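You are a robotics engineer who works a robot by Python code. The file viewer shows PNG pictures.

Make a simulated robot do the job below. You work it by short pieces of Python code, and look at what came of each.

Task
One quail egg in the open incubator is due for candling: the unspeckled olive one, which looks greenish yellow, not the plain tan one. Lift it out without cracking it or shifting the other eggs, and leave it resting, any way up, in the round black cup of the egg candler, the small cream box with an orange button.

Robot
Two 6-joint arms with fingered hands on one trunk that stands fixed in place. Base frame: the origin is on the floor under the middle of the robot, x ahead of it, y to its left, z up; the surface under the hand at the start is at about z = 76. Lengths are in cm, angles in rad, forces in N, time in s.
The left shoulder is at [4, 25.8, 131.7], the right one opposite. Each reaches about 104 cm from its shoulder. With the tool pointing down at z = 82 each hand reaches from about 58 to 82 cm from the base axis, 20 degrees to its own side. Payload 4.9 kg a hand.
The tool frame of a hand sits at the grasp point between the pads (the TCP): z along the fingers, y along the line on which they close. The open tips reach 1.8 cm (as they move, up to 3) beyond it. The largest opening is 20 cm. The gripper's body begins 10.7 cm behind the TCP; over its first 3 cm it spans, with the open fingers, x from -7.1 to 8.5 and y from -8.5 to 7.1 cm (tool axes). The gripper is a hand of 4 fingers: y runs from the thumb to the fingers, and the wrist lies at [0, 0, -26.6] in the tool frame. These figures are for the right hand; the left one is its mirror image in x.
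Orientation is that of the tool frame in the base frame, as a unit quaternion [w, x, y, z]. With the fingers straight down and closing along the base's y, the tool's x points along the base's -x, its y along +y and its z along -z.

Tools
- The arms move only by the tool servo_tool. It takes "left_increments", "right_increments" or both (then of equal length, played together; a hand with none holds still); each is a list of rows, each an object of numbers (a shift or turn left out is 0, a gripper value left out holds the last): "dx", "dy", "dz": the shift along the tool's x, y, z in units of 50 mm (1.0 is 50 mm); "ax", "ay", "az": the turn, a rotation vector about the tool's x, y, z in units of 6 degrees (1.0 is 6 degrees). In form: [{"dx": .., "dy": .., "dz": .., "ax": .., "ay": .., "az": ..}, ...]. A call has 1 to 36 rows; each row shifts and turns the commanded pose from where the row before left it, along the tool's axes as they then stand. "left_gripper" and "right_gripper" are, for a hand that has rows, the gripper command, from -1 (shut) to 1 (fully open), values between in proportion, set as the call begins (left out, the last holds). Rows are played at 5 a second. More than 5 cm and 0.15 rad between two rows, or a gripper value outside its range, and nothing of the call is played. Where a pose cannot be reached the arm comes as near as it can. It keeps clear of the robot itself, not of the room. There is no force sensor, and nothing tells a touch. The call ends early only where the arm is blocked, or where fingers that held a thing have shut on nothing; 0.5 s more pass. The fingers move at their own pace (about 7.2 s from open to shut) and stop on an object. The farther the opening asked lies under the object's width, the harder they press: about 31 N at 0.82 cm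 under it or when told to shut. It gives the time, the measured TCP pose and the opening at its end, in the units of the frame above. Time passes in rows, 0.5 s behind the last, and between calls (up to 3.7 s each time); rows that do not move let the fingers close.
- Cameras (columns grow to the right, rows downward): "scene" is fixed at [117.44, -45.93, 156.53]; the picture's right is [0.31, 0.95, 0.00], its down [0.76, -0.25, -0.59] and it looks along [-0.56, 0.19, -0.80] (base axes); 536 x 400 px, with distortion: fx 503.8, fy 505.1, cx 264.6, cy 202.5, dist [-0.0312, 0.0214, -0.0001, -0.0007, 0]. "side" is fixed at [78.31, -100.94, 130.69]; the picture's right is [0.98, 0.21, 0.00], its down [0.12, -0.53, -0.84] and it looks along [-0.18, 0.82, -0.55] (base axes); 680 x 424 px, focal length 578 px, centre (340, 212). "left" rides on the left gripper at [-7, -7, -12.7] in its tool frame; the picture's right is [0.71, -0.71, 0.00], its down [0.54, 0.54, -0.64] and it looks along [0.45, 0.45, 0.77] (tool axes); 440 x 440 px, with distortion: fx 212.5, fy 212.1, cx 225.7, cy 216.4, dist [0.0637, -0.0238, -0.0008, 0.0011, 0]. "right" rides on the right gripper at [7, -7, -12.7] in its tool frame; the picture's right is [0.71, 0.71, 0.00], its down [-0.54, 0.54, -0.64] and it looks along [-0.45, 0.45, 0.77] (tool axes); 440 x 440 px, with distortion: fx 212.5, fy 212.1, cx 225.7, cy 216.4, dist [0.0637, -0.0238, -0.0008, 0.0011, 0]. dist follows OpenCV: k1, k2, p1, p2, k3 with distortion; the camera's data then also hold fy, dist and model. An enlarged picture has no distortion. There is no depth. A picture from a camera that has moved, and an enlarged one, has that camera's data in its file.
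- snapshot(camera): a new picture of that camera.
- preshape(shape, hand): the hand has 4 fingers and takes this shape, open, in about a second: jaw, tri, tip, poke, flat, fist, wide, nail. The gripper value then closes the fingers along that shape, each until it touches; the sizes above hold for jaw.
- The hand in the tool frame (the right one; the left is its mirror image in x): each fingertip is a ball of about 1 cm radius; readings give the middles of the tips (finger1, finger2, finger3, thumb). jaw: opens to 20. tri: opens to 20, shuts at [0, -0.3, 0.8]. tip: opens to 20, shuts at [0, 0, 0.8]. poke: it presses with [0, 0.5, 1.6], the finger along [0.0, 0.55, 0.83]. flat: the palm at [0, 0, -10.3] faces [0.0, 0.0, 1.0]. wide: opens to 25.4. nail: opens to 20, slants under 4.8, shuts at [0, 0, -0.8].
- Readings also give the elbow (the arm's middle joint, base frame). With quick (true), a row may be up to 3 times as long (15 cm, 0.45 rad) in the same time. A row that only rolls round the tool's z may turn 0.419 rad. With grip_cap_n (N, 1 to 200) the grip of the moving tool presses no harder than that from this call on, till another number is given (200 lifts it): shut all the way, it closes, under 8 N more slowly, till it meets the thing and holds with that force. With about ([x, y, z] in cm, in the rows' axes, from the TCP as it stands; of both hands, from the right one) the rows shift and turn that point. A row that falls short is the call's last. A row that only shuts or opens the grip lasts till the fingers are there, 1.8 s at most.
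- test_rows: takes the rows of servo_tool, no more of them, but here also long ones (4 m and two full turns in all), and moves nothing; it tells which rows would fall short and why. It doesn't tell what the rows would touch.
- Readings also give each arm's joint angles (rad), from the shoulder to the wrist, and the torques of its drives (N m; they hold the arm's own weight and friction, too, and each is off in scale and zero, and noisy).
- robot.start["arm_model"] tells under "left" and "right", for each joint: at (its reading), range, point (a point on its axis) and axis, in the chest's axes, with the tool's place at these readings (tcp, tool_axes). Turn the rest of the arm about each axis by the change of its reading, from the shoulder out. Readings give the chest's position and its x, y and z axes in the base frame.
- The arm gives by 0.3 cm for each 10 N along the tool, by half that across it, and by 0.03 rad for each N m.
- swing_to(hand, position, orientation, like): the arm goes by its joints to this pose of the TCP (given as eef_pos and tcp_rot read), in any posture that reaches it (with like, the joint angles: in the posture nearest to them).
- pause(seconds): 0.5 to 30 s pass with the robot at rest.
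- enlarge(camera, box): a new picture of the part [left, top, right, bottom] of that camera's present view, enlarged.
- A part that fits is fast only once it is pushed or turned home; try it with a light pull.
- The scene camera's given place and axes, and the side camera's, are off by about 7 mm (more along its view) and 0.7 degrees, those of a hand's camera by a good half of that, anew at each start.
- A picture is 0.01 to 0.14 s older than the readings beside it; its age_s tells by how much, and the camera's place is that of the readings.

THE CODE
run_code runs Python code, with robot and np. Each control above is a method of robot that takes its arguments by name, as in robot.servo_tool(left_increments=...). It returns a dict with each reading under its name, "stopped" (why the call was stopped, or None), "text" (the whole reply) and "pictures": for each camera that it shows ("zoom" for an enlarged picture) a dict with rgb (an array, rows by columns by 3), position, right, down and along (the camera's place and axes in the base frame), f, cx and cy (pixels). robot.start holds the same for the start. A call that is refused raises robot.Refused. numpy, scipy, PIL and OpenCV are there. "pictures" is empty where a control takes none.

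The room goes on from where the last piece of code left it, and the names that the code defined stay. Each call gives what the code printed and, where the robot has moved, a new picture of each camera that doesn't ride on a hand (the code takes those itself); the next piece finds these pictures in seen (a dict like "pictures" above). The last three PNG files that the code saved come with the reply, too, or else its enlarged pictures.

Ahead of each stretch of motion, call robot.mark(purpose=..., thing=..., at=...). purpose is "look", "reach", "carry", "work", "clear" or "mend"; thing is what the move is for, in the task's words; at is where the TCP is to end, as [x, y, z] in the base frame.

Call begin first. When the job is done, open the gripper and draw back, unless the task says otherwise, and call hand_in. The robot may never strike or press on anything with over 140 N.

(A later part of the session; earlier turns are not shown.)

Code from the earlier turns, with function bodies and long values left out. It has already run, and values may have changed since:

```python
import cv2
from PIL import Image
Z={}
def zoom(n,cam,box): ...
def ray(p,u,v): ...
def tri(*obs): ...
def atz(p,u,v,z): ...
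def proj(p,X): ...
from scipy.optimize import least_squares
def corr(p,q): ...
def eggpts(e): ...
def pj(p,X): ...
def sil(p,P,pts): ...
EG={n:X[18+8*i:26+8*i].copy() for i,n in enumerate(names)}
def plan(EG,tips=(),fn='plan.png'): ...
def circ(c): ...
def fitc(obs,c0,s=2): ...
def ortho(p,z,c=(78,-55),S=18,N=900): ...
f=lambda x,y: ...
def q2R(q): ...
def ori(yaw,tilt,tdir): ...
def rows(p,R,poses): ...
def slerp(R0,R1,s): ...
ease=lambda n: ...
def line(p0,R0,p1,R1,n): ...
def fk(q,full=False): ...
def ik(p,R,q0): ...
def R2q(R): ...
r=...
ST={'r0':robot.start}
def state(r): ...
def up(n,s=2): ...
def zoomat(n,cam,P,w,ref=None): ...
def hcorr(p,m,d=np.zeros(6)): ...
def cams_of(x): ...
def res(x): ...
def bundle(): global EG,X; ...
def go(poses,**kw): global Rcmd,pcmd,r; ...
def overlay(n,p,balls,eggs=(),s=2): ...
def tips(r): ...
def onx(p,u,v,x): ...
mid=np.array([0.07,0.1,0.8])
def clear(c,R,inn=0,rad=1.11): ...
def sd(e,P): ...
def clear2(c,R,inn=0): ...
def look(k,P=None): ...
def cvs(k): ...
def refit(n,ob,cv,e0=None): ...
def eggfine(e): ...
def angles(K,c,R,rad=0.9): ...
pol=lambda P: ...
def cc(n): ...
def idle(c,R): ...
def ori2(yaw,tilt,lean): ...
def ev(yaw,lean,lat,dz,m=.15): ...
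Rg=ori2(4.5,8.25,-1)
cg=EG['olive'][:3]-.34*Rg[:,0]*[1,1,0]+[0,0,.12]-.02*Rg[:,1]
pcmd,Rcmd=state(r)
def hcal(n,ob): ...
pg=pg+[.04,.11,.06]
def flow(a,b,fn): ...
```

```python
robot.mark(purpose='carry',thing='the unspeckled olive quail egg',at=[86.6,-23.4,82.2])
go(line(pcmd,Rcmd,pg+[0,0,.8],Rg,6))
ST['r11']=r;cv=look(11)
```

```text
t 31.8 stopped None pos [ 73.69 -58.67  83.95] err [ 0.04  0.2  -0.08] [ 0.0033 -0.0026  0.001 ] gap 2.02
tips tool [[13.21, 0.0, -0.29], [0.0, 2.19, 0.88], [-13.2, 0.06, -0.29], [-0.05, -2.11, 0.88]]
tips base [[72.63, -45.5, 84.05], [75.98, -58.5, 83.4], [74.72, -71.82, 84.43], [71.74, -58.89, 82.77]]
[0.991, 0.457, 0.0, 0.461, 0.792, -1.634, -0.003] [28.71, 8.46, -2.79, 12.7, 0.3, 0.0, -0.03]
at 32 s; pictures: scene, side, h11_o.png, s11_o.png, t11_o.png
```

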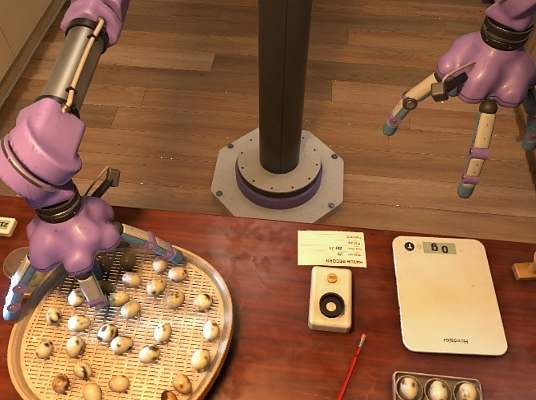

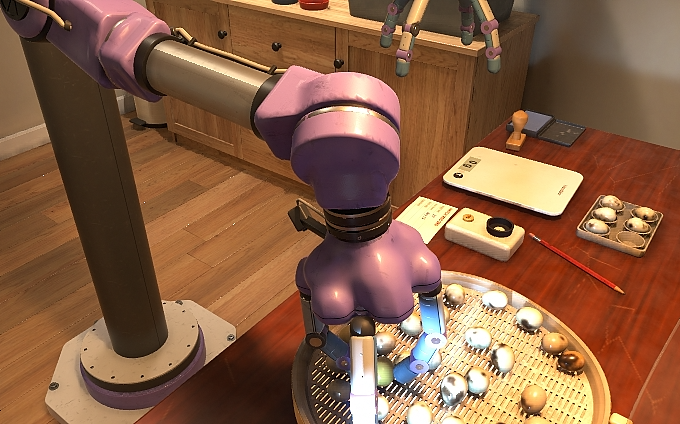

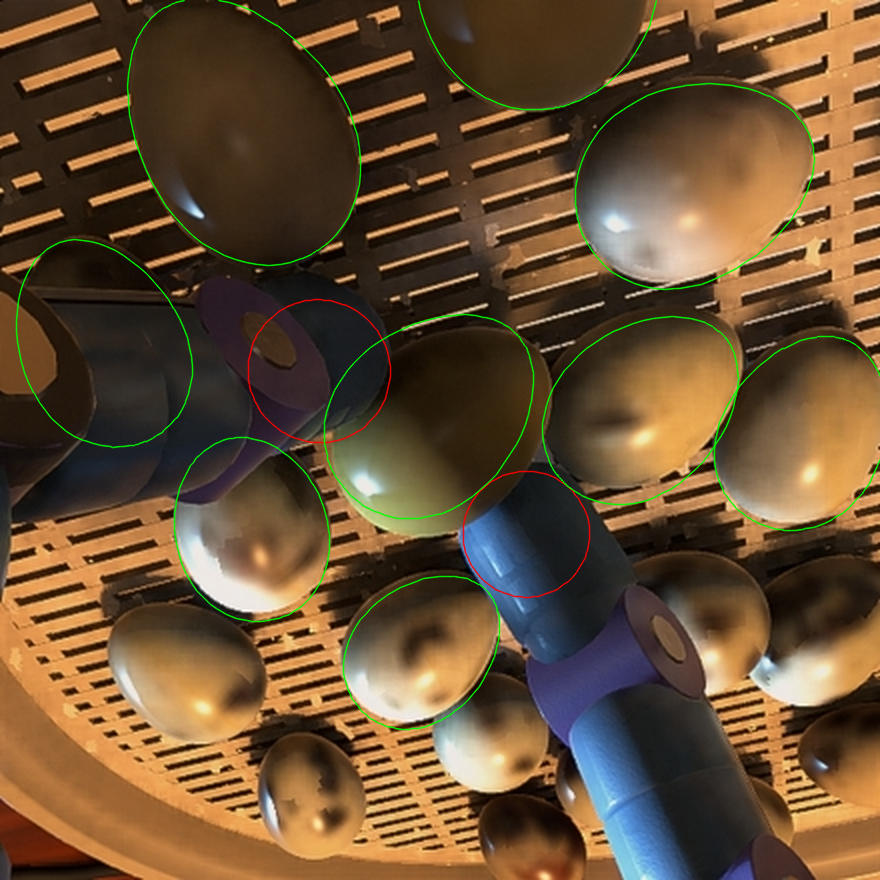

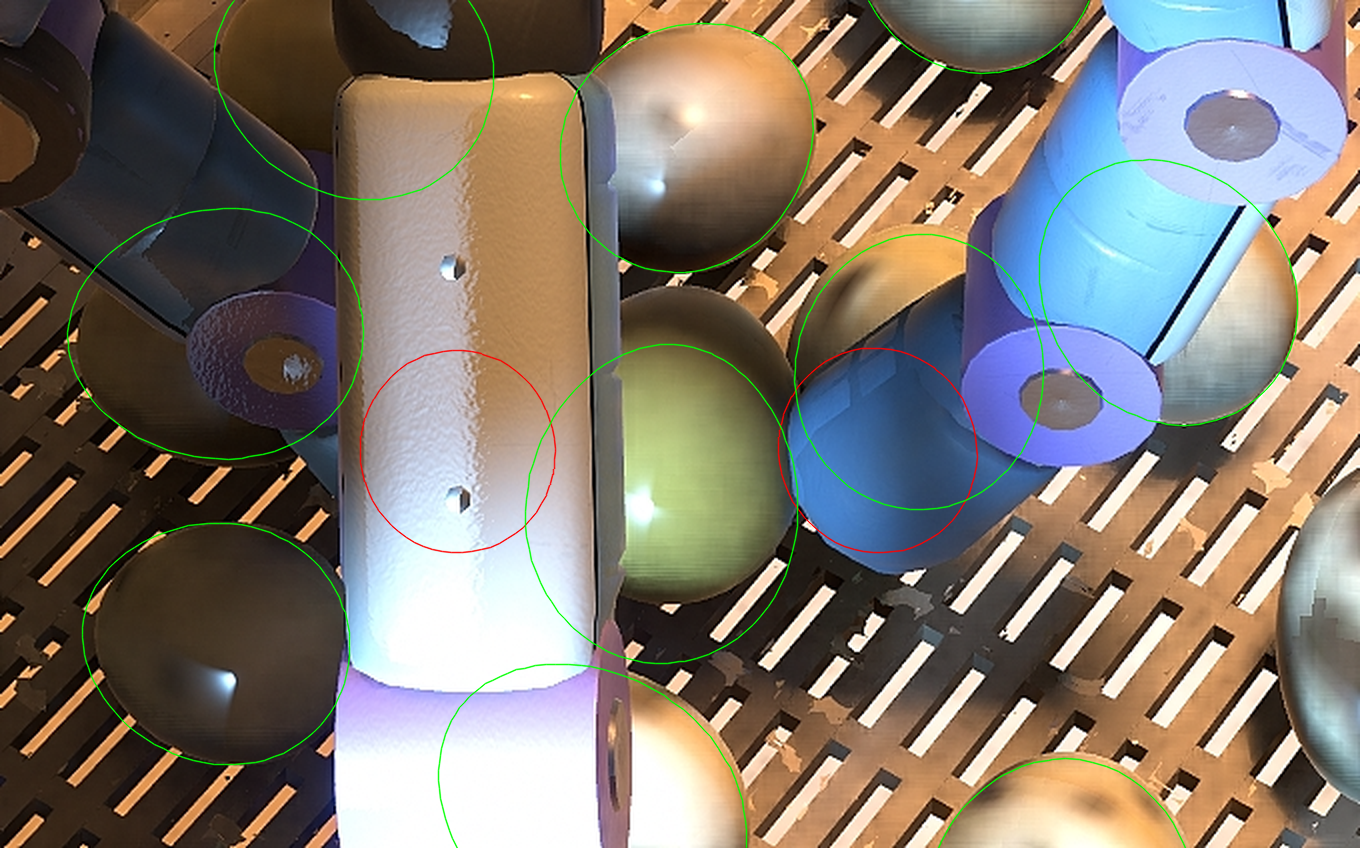

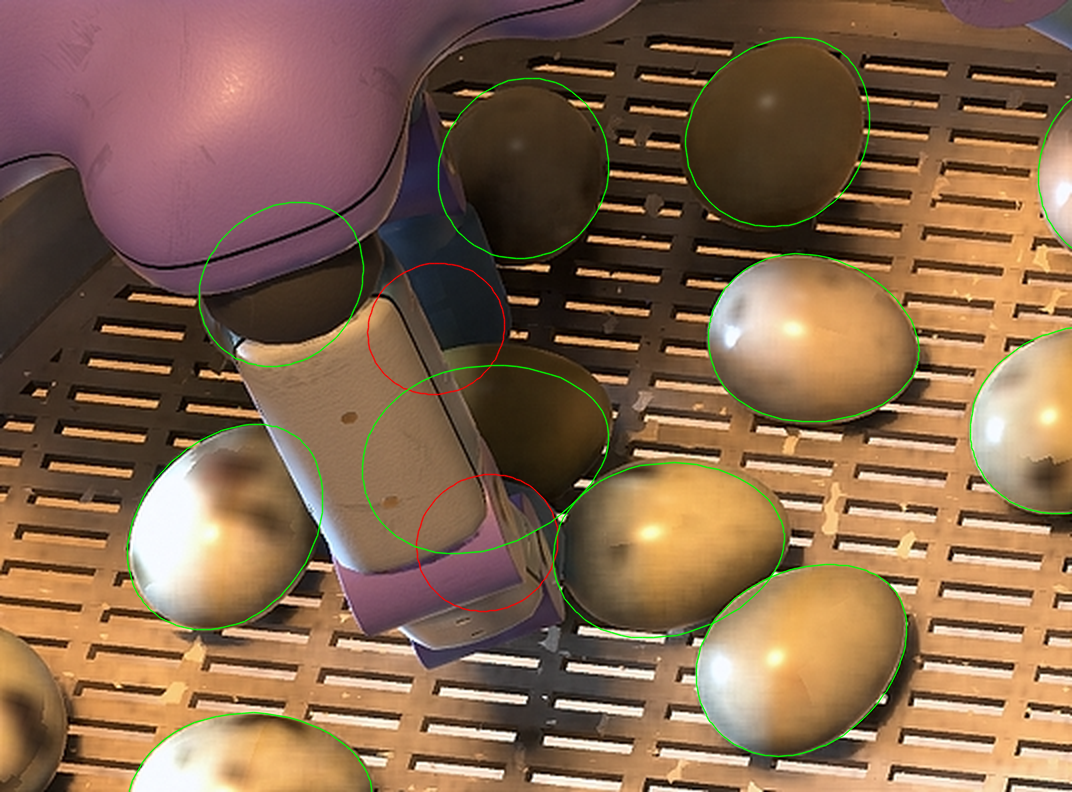

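```python
cup=fitc({'f':[(197,222),(215,180),(265,159),(312,177),(331,220),(315,262),(262,285),(215,265)],'g':[(333,165),(355,138),(405,127),(465,142),(497,180),(480,205),(425,217),(360,200)]},[87,-24,80.5,2.2],1)[0];print(cup)
print('lens',tri((cc('f'),260,235),(cc('g'),409,206)),'paper',tri((cc('f'),446,27),(cc('g'),167,80)))
# egg in the tool frame
Ptool=(eggpts(EG['olive'])-(cg+[0,-.03,-.03]))@Rg+mid
Rc=ori(90,21,2)
W=(Ptool-mid)@Rc.T;print('egg about pinch',W.min(0).round(2),W.max(0).round(2))
low=W[W[:,2]<W[:,2].min()+1.0];off=(low.min(0)+low.max(0))/2;print(off.round(2))
cfin=np.array([cup[0]-off[0],cup[1]-off[1],cup[2]+1.1]);pc=cfin-Rc@mid;print(cfin,pc)
from scipy.interpolate import BSpline
cp=np.array([pcmd,pcmd+[0,0,3],pcmd+[0,0,6],pcmd+[3,9,5.5],pc+[-3,-8,7],pc+[0,0,6],pc+[0,0,2.5]])
sp=BSpline(np.r_[[0]*3,np.linspace(0,1,5),[1]*3],cp,3);uu=np.linspace(0,1,600);PP=sp(uu)
L=np.r_[0,np.cumsum(np.linalg.norm(np.diff(PP,axis=0)*[1,1,1.6],axis=1))]
ps=[]
for s in ease(36):
    p=sp(np.interp(s*L[-1],L,uu));f_=np.clip((p[1]-pcmd[1])/(pc[1]-pcmd[1]),0,1);ps.append((p,slerp(Rcmd,Rc,f_)))
for p,R in ps[2::3]: print(p.round(1),'egg bottom',((Ptool@R.T+p)[:,2].min()).round(1),(p+R@[13.2,0,-.3]).round(1),(p+R@[-13.2,0,-.3]).round(1),round(np.linalg.norm(p-26.6*R[:,2]-[4,-25.81,131.7]),1))
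print(robot.test_rows(right_increments=rows(pcmd,Rcmd,ps))['text'])
print(robot.test_rows(right_increments=rows(pcmd,Rcmd,ps[1::2]+[(pc-[0,0,.4],Rc)]))['text'])
```

```text
[ 87.01 -23.18  80.26   2.1 ]
lens (array([ 87.01, -23.19,  79.17]), [0.03, 0.03]) paper (array([ 80.55, -13.07,  75.85]), [0.06, 0.06])
egg about pinch [-2.01 -1.38 -1.62] [1.44 1.4  1.34]
[-0.39  0.01 -1.12]
[ 87.40148132 -23.1948047   81.36      ] [ 87.18054955 -23.30496426  82.13068413]
[ 73.6 -58.9  84.6] egg bottom 82.3 [ 72.6 -45.7  84.6] [ 74.6 -72.   85.1] 76.5
[ 73.7 -58.8  86.1] egg bottom 83.9 [ 72.6 -45.7  86.2] [ 74.6 -72.   86.6] 76.0
[ 73.8 -58.3  88.5] egg bottom 86.3 [ 72.5 -45.1  88.5] [ 75.1 -71.4  89.1] 75.3
[ 75.3 -54.1  89.7] egg bottom 87.4 [ 71.7 -41.4  89.1] [ 78.7 -66.8  90.9] 73.9
[ 77.3 -48.5  89.6] egg bottom 87.3 [ 71.  -37.   88.1] [ 83.5 -60.   91.6] 73.0
[ 79.6 -42.6  89.4] egg bottom 87.1 [ 70.8 -33.   87.1] [ 88.2 -52.2  92.3] 72.7
[ 82.  -36.7  89.2] egg bottom 86.8 [ 71.2 -29.7  86. ] [ 92.5 -43.8  92.9] 73.1
[ 84.1 -31.2  88.9] egg bottom 86.5 [ 72.2 -26.9  85.1] [ 95.8 -35.5  93.2] 74.0
[ 85.9 -26.6  88.2] egg bottom 85.8 [ 73.5 -24.8  84. ] [ 98.1 -28.5  93. ] 75.1
[ 86.9 -23.9  86.6] egg bottom 84.2 [ 74.5 -23.6  82.2] [ 99.2 -24.3  91.6] 76.2
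[ 87.2 -23.3  85.2] egg bottom 82.8 [ 74.7 -23.3  80.7] [ 99.4 -23.4  90.2] 76.8
[ 87.2 -23.3  84.6] egg bottom 82.2 [ 74.7 -23.3  80.2] [ 99.4 -23.3  89.6] 77.0
every row is in reach
right fingertips at the last pose, as now bent (base frame): [[74.8, -23.3, 80.2], [87.5, -21.1, 83.8], [99.4, -23.4, 89.7], [87.5, -25.4, 83.8]]
right hand would fall short: row 19 (row 19: the arm is stretched; short by 1.0 cm and 0.0 rad; no clear posture reaches the last pose from here; it does with the tool turned by [0.0, -0.524, 0.0] rad about the base axes)
right fingertips at the last pose, as now bent (base frame): [[74.8, -23.3, 77.2], [87.5, -21.1, 80.8], [99.4, -23.4, 86.7], [87.5, -25.4, 80.8]]
at 32 s; pictures: scene, side
```

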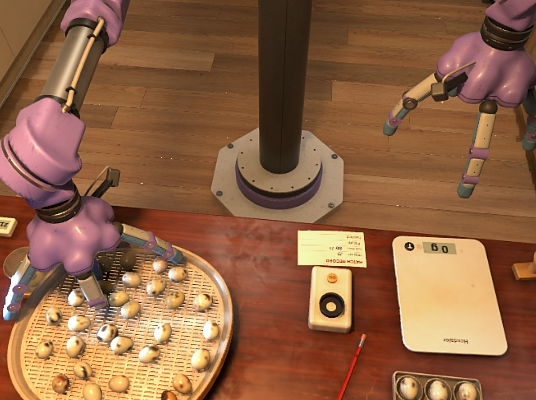

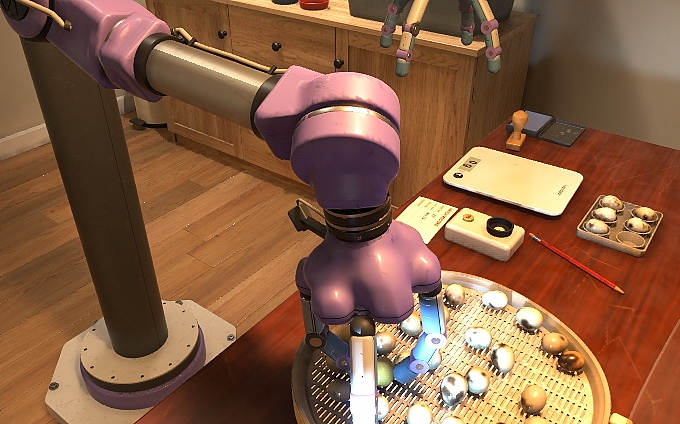

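```python
for tilt in(22,22.5,23,23.5):
    Rc=ori(90,tilt,2);pc=cfin-Rc@mid
    print(tilt,np.linalg.norm(pc-26.6*Rc[:,2]-[4,-25.81,131.7]).round(2),robot.test_rows(right_increments=rows(pcmd,Rcmd,ps[1:30:2]+[(pc+[0,0,2.5],Rc),(pc-[0,0,.15],Rc)]))['text'])
```

```text
22 77.36 every row is in reach
right fingertips at the last pose, as now bent (base frame): [[74.8, -23.2, 77.2], [87.5, -21.1, 81.1], [99.3, -23.4, 87.2], [87.5, -25.4, 81.1]]
22.5 77.18 every row is in reach
right fingertips at the last pose, as now bent (base frame): [[74.9, -23.3, 77.1], [87.5, -21.1, 81.1], [99.2, -23.4, 87.3], [87.5, -25.4, 81.1]]
23 77.0 every row is in reach
right fingertips at the last pose, as now bent (base frame): [[74.9, -23.2, 77.0], [87.5, -21.1, 81.1], [99.2, -23.4, 87.4], [87.5, -25.4, 81.1]]
23.5 76.82 every row is in reach
right fingertips at the last pose, as now bent (base frame): [[74.9, -23.2, 76.9], [87.5, -21.1, 81.1], [99.1, -23.4, 87.5], [87.5, -25.4, 81.1]]
at 32 s; pictures: scene, side
```

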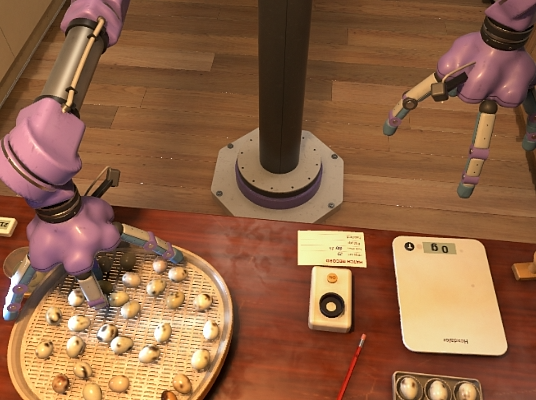

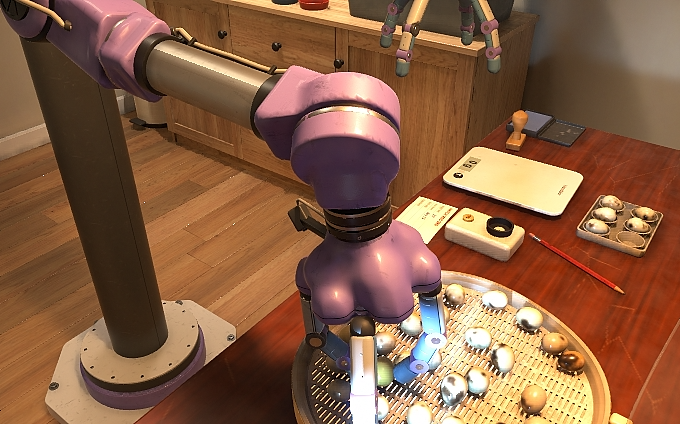

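```python
def cmp_hand(a,b,fn='cmp.png'):
    A,B=Z[a],Z[b];k=B['f']/A['f'];M=np.array([[k,0,B['cx']-k*A['cx']],[0,k,B['cy']-k*A['cy']]])
    wa=cv2.warpAffine(A['rgb'],M,(440,440),flags=cv2.INTER_CUBIC)
    g=[(255*(cv2.cvtColor(i,cv2.COLOR_RGB2GRAY)/255.)**.6).astype(np.uint8) for i in(wa,B['rgb'])]
    Image.fromarray(np.stack([g[0],g[1],g[1]],2)[110:350,90:360]).resize((1080,960),Image.LANCZOS).save(fn)
cmp_hand('h10','h11')
```

```text
at 32 s; pictures: cmp.png
```

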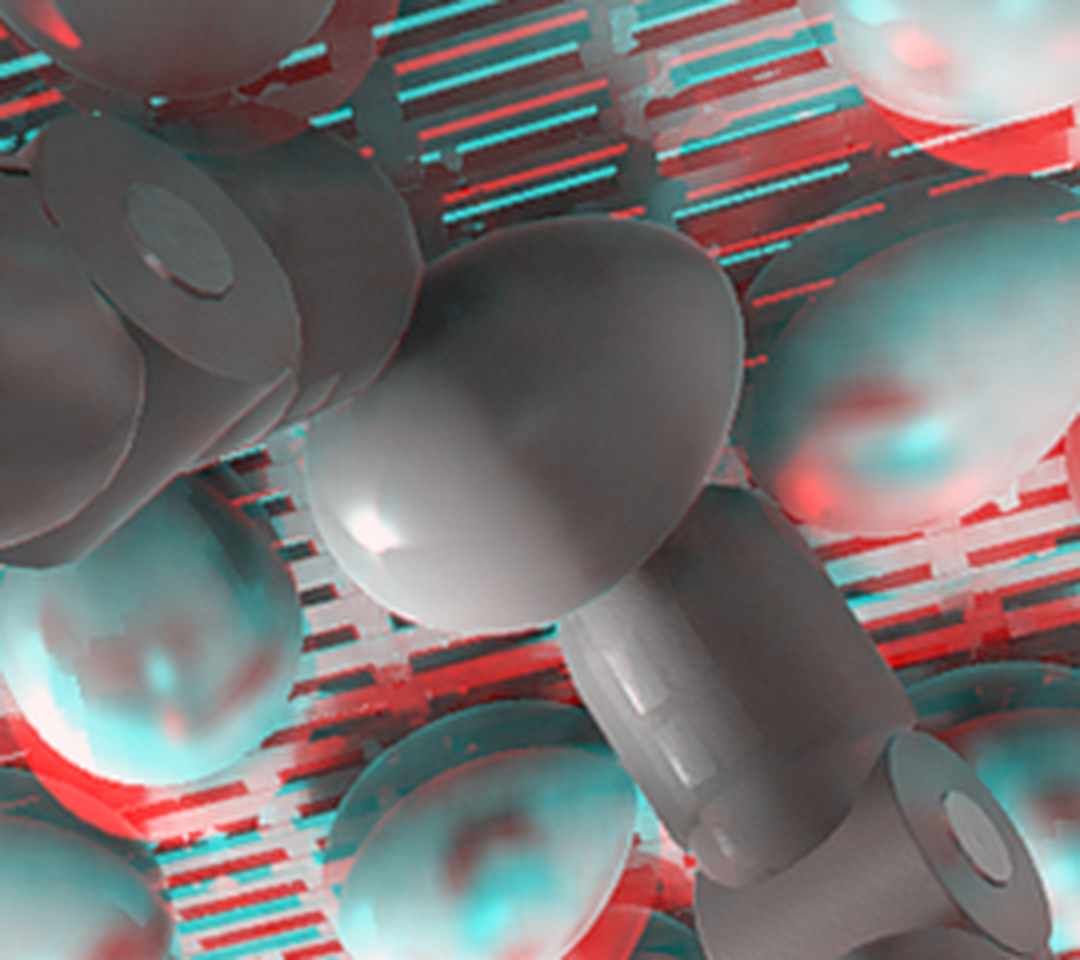

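```python
Rc=ori(90,22.5,2);pc=cfin-Rc@mid
cp=np.array([pcmd,pcmd+[0,-.4,3],pcmd+[0,-.3,6],pcmd+[3,9,5.5],pc+[-3,-8,7],pc+[0,0,6],pc+[0,0,2.2]])
sp=BSpline(np.r_[[0]*3,np.linspace(0,1,5),[1]*3],cp,3);PP=sp(uu)
L=np.r_[0,np.cumsum(np.linalg.norm(np.diff(PP,axis=0)*[1,1,1.6],axis=1))]
ps=[]
for s in ease(36):
    p=sp(np.interp(s*L[-1],L,uu));f_=np.clip((p[1]-pcmd[1])/(pc[1]-pcmd[1]),0,1);ps.append((p,slerp(Rcmd,Rc,f_)))
robot.mark(purpose='carry',thing='the unspeckled olive quail egg',at=pc.round(1).tolist())
go(ps)
ST['r12']=r;cv=look(12,cup[:3]+[0,0,2])
for n,p in cv.items():
    im=np.array(Image.open(n+'_o.png'));q=(pj(p,circ(cup))+.5)*2-.5
    cv2.polylines(im,[q.round().astype(np.int32)],True,(0,255,0),1,cv2.LINE_AA);Image.fromarray(im).save(n+'_o.png')
```

```text
t 39.5 stopped None pos [ 87.18 -23.24  84.15] err [ 0.02  0.07 -0.17] [ 0.0047 -0.0019 -0.0011] gap 2.02
tips tool [[13.21, 0.0, -0.29], [0.0, 2.19, 0.88], [-13.2, 0.06, -0.29], [-0.05, -2.11, 0.88]]
tips base [[74.87, -23.17, 79.34], [87.51, -21.04, 83.38], [99.26, -23.26, 89.49], [87.57, -25.33, 83.32]]
[1.026, -0.028, 0.0, 0.466, 0.353, -1.295, -1.183] [32.07, -0.56, -2.55, 13.62, 0.05, 0.34, 0.02]
at 39 s; pictures: scene, side, h12_o.png, s12_o.png, t12_o.png
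```

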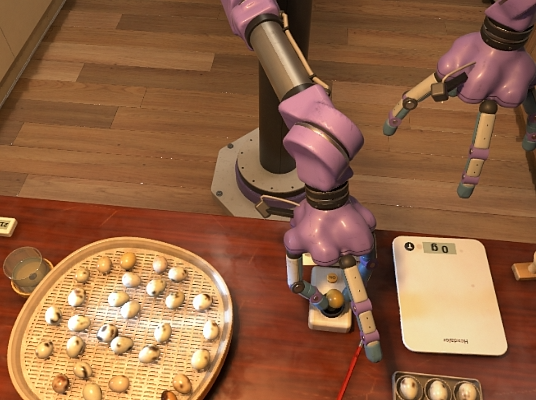

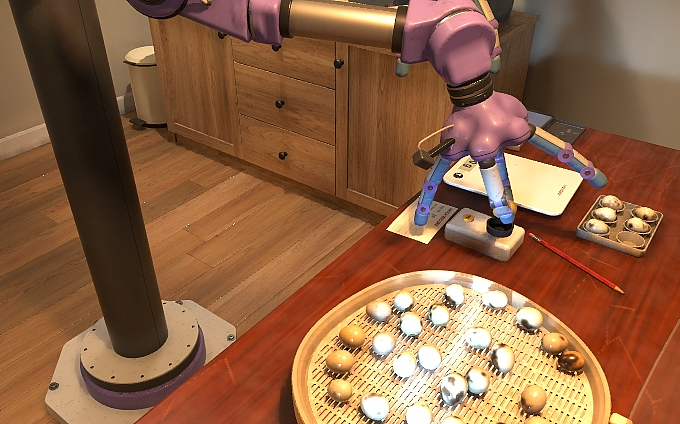

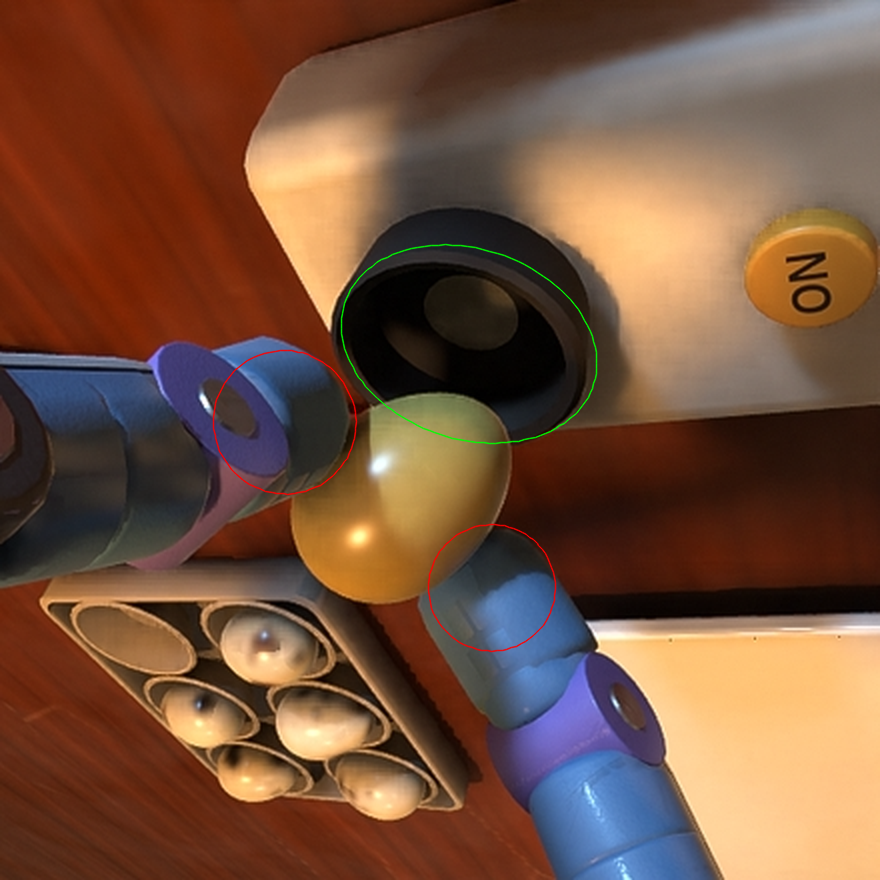

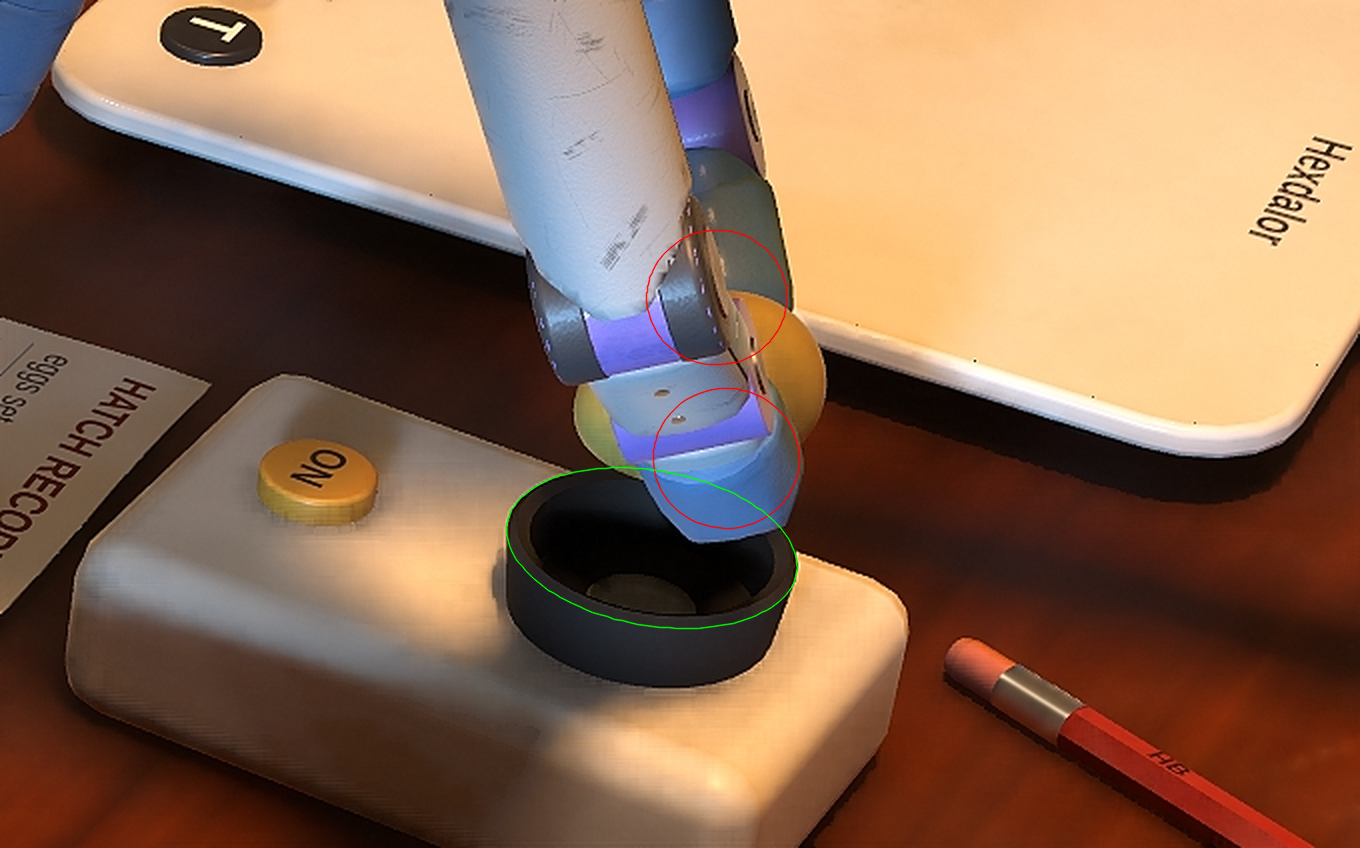

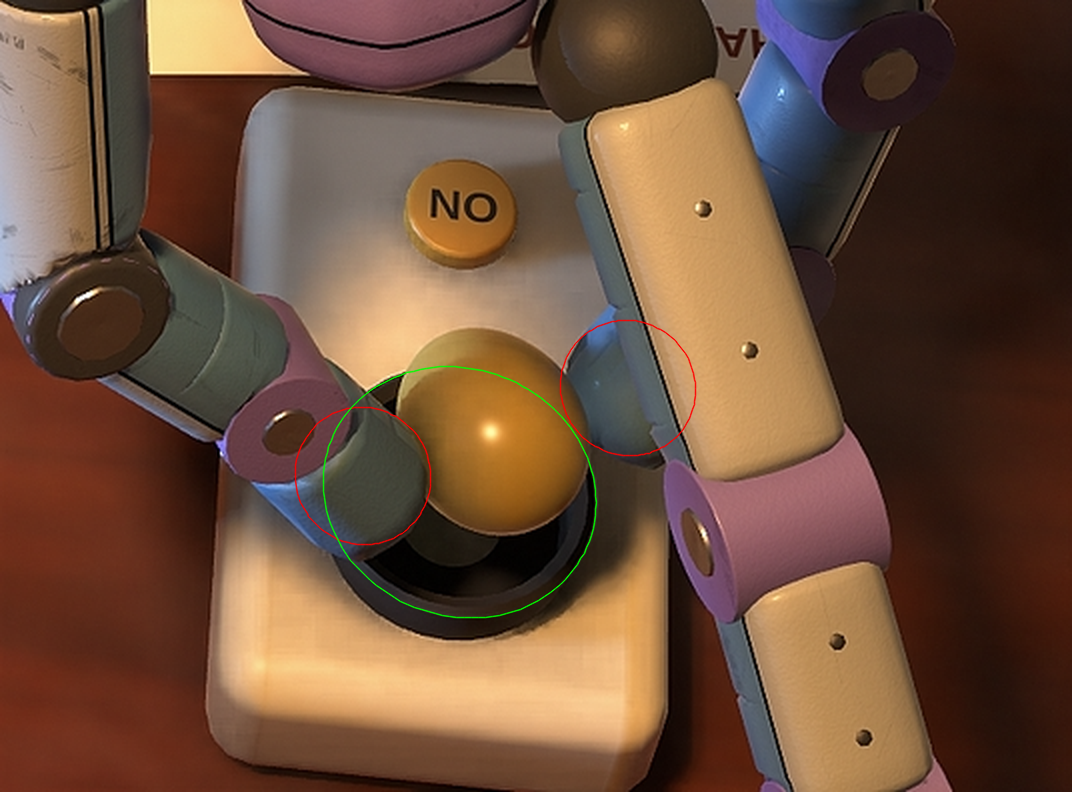

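```python
ee=refit('olive',{'s12':[(574,412),(582,385),(585,447),(620,471),(745,293),(795,314),(822,350),(826,385),(815,425)],'t12':[(397,405),(408,362),(440,335),(478,328),(530,346),(588,450),(572,500),(540,527),(500,535),(455,521)]},cv,[87.05,-23.2,83.2,np.pi,.5])
ob2={'t12':[(563,385),(578,343),(600,452),(655,469)],'s12':[(793,295),(787,255)]}
obT={'t12':[(430,478),(420,515),(400,538),(360,558),(330,551),(415,430)],'s12':[(700,542),(670,522),(750,535),(785,524),(800,470)]}
TF=[]
for ob,t in zip((ob2,obT),tips(r)[[1,3]]):
    s=least_squares(lambda c:np.concatenate([sil(cv[v],eggpts([*c,0,0,1.11,1.11,0]),(np.array(p)+.5)/2-.5) for v,p in ob.items()]+[(c-t)/.15]),t);TF.append(s.x)
print(np.round(TF,2))
W=eggpts(ee);print(W.min(0),W.max(0))
for dz in(1.8,1.9,2.0,2.1):
    low=W[W[:,2]-dz<cup[2]];print(dz,'egg above floor',(W[:,2].min()-dz-79.17).round(2),'low part centre-cup',((low.min(0)+low.max(0))/2-cup[:3]).round(2)[:2],'tips to rim',[np.linalg.norm(circ(cup)-t+[0,0,dz],axis=1).min().round(2) for t in TF])
print('inner',fitc({'f':[(207,220),(222,186),(265,168),(305,183),(321,220),(308,255),(263,275),(222,257)],'g':[(346,166),(365,143),(407,135),(458,147),(484,179),(470,200),(424,210),(370,195)]},cup,1))
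cmp_hand('h11','h12')
```

```text
olive [ 87.28 -23.17  83.01] [179.9  28.5] bottom 81.59 moved [12.99 34.87  0.72] rms 0.58
[[ 87.57 -20.87  83.29]
 [ 87.54 -25.44  83.25]]
[ 85.59279586 -24.55816753  81.59442701] [ 89.03044728 -21.78087707  84.56870823]
1.8 egg above floor 0.62 low part centre-cup [0.07 0.01] tips to rim [np.float64(1.26), np.float64(1.21)]
1.9 egg above floor 0.52 low part centre-cup [0.04 0.01] tips to rim [np.float64(1.17), np.float64(1.11)]
2.0 egg above floor 0.42 low part centre-cup [0.08 0.01] tips to rim [np.float64(1.07), np.float64(1.01)]
2.1 egg above floor 0.32 low part centre-cup [0.12 0.01] tips to rim [np.float64(0.97), np.float64(0.92)]
inner (array([ 87.01, -23.18,  80.26,   1.78]), np.float64(1.64))
at 39 s; pictures: cmp.png
```

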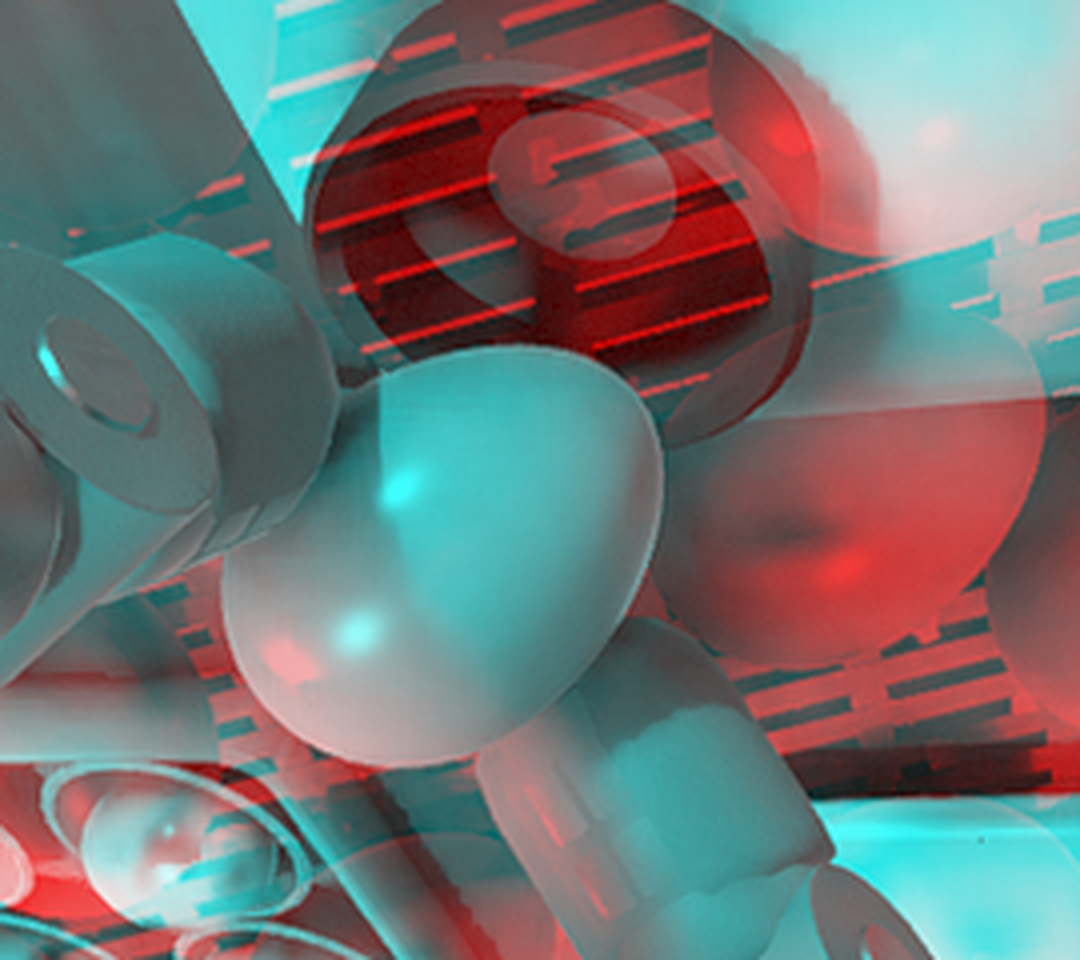

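```python
pe=pcmd+[-.12,0,-2.05]
print(robot.test_rows(right_increments=rows(pcmd,Rcmd,[(pe,Rc)]))['text'])
robot.mark(purpose='carry',thing='the unspeckled olive quail egg',at=pe.round(1).tolist())
go(line(pcmd,Rcmd,pe,Rc,9))
ST['r13']=r;EG['olive']=ee+np.r_[-.12,0,-2.05,np.zeros(5)];cv=look(13,cup[:3]+[0,0,1])
```

```text
every row is in reach
right fingertips at the last pose, as now bent (base frame): [[74.8, -23.2, 77.4], [87.4, -21.1, 81.4], [99.1, -23.4, 87.6], [87.4, -25.4, 81.4]]
t 41.4 stopped None pos [ 86.95 -23.18  82.18] err [-0.09  0.13 -0.09] [ 0.0023 -0.0043  0.0004] gap 2.02
tips tool [[13.21, 0.0, -0.29], [0.0, 2.19, 0.88], [-13.2, 0.06, -0.29], [-0.05, -2.11, 0.88]]
tips base [[74.65, -23.14, 77.34], [87.28, -20.98, 81.4], [99.01, -23.17, 87.55], [87.34, -25.28, 81.35]]
[1.047, -0.028, 0.0, 0.374, 0.323, -1.208, -1.211] [31.92, -0.15, -2.39, 13.57, 0.14, 0.34, -0.02]
at 41 s; pictures: scene, side, h13_o.png, s13_o.png, t13_o.png
```

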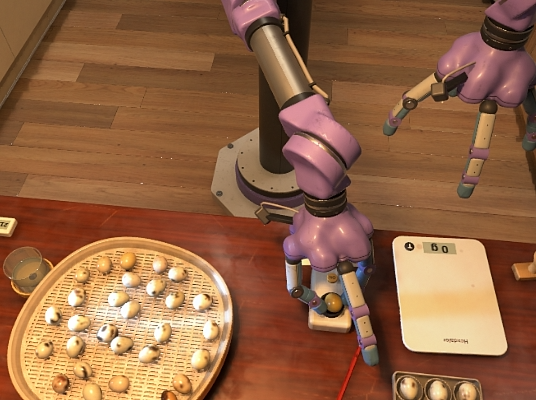

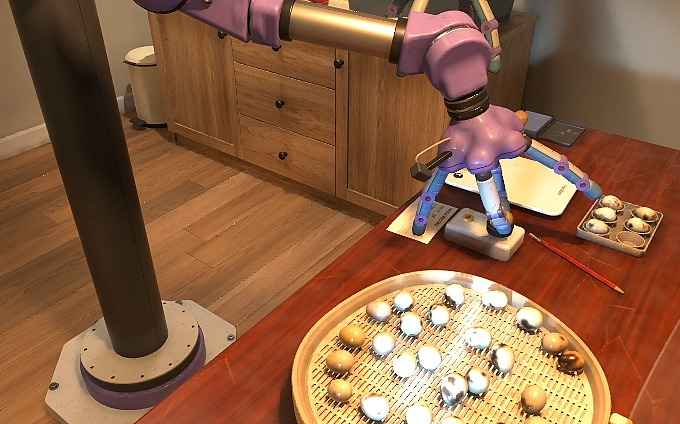

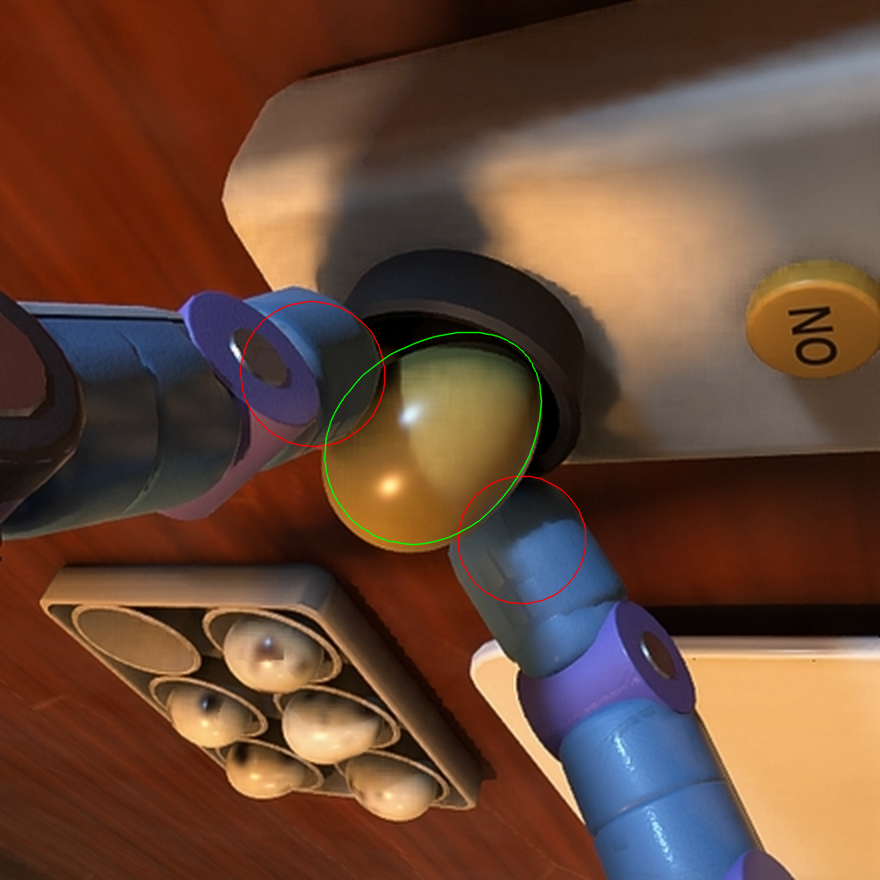

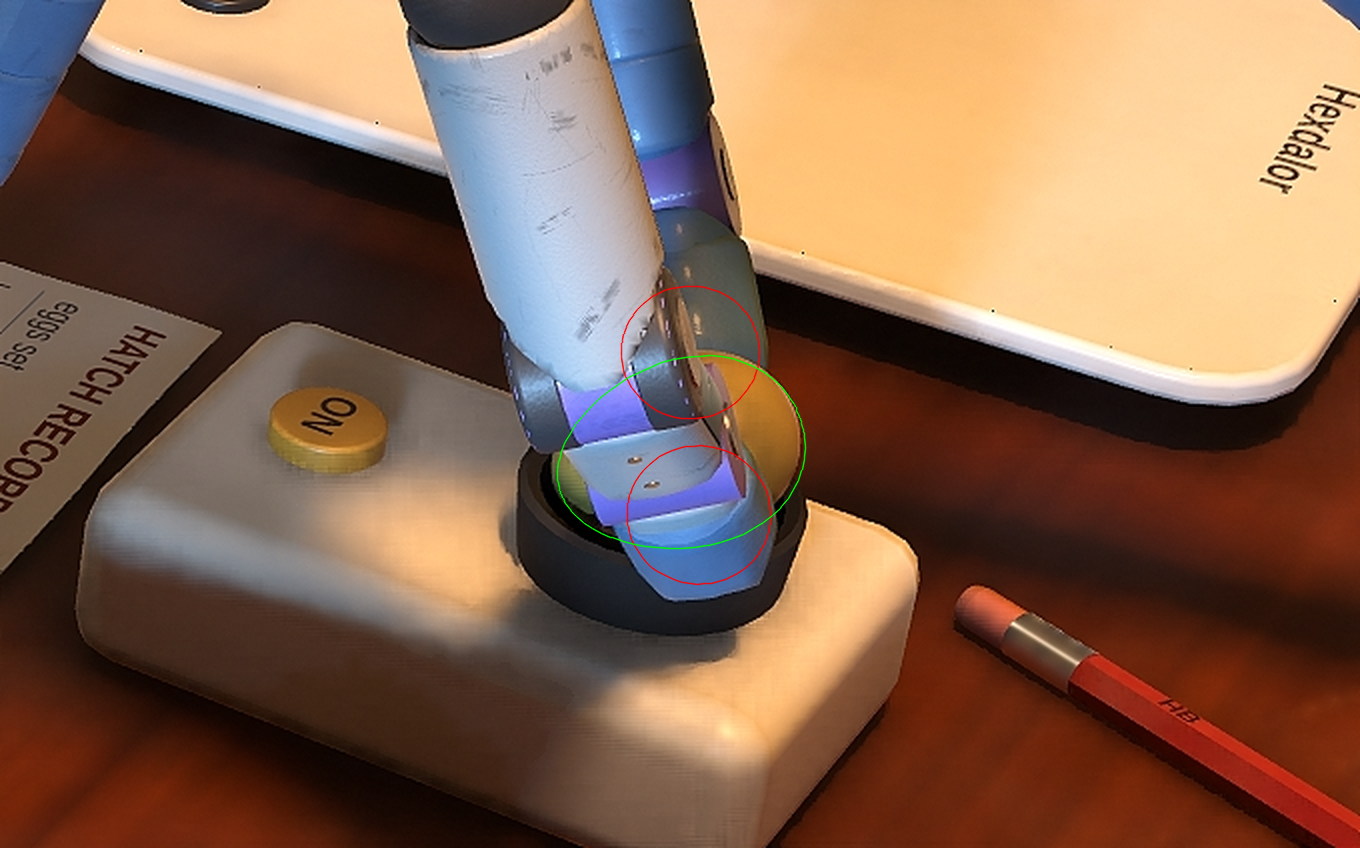

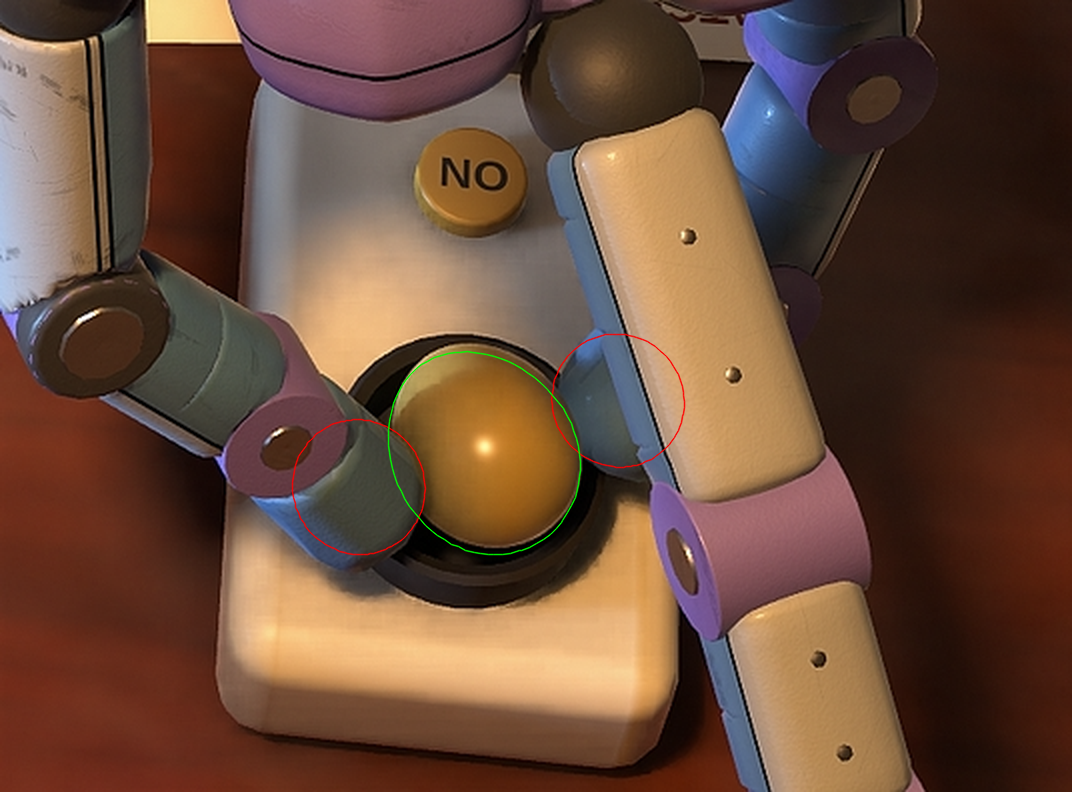

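```python
pb=pcmd+[-6,0,13]
robot.mark(purpose='clear',thing='the unspeckled olive quail egg',at=pb.round(1).tolist())
go([(pcmd,Rcmd)]*2,right_gripper=-0.65)
Rb=ori(90,14,2)
ps=[(pcmd+(pb-pcmd)*[s**1.5,s,s],slerp(Rcmd,Rb,s)) for s in ease(14)]
go(ps,right_gripper=0.1)
zoomat('s14','side',cup[:3],130);zoomat('t14','scene',cup[:3],100);up('s14');up('t14')
Z['a2']=robot.enlarge(camera='scene',box=[0,220,240,400])['pictures']['zoom'];flow('a','a2','f3.png')
```

```text
t 42.9 stopped None pos [ 86.94 -23.19  82.18] err [-0.1   0.12 -0.09] [ 0.0027  0.     -0.0015] gap 3.59
tips tool [[13.89, -0.03, -0.71], [0.01, 2.86, 0.79], [-13.85, 0.03, -0.71], [-0.04, -2.78, 0.82]]
tips base [[73.83, -23.16, 77.52], [87.23, -20.32, 81.49], [99.47, -23.24, 88.13], [87.29, -25.96, 81.39]]
[1.047, -0.028, 0.0, 0.375, 0.323, -1.21, -1.211] [31.29, -1.22, -2.76, 12.92, -0.04, 0.36, 0.01]
t 46.0 stopped None pos [ 80.91 -23.25  95.09] err [-0.13  0.06 -0.18] [ 0.0015 -0.0025  0.0002] gap 10.96
tips tool [[14.01, 0.01, -0.78], [-0.01, 6.52, 0.77], [-14.05, 0.02, -0.8], [-0.03, -6.51, 0.82]]
tips base [[67.13, -23.23, 92.42], [81.1, -16.72, 94.41], [94.34, -23.26, 99.3], [81.15, -29.75, 94.24]]
[0.92, -0.037, 0.0, 0.967, 0.646, -2.009, -0.881] [30.51, -0.95, -2.89, 12.6, 0.15, 0.01, 0.11]
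at 46 s; pictures: scene, side, s14_x2.png, t14_x2.png, f3.png
```

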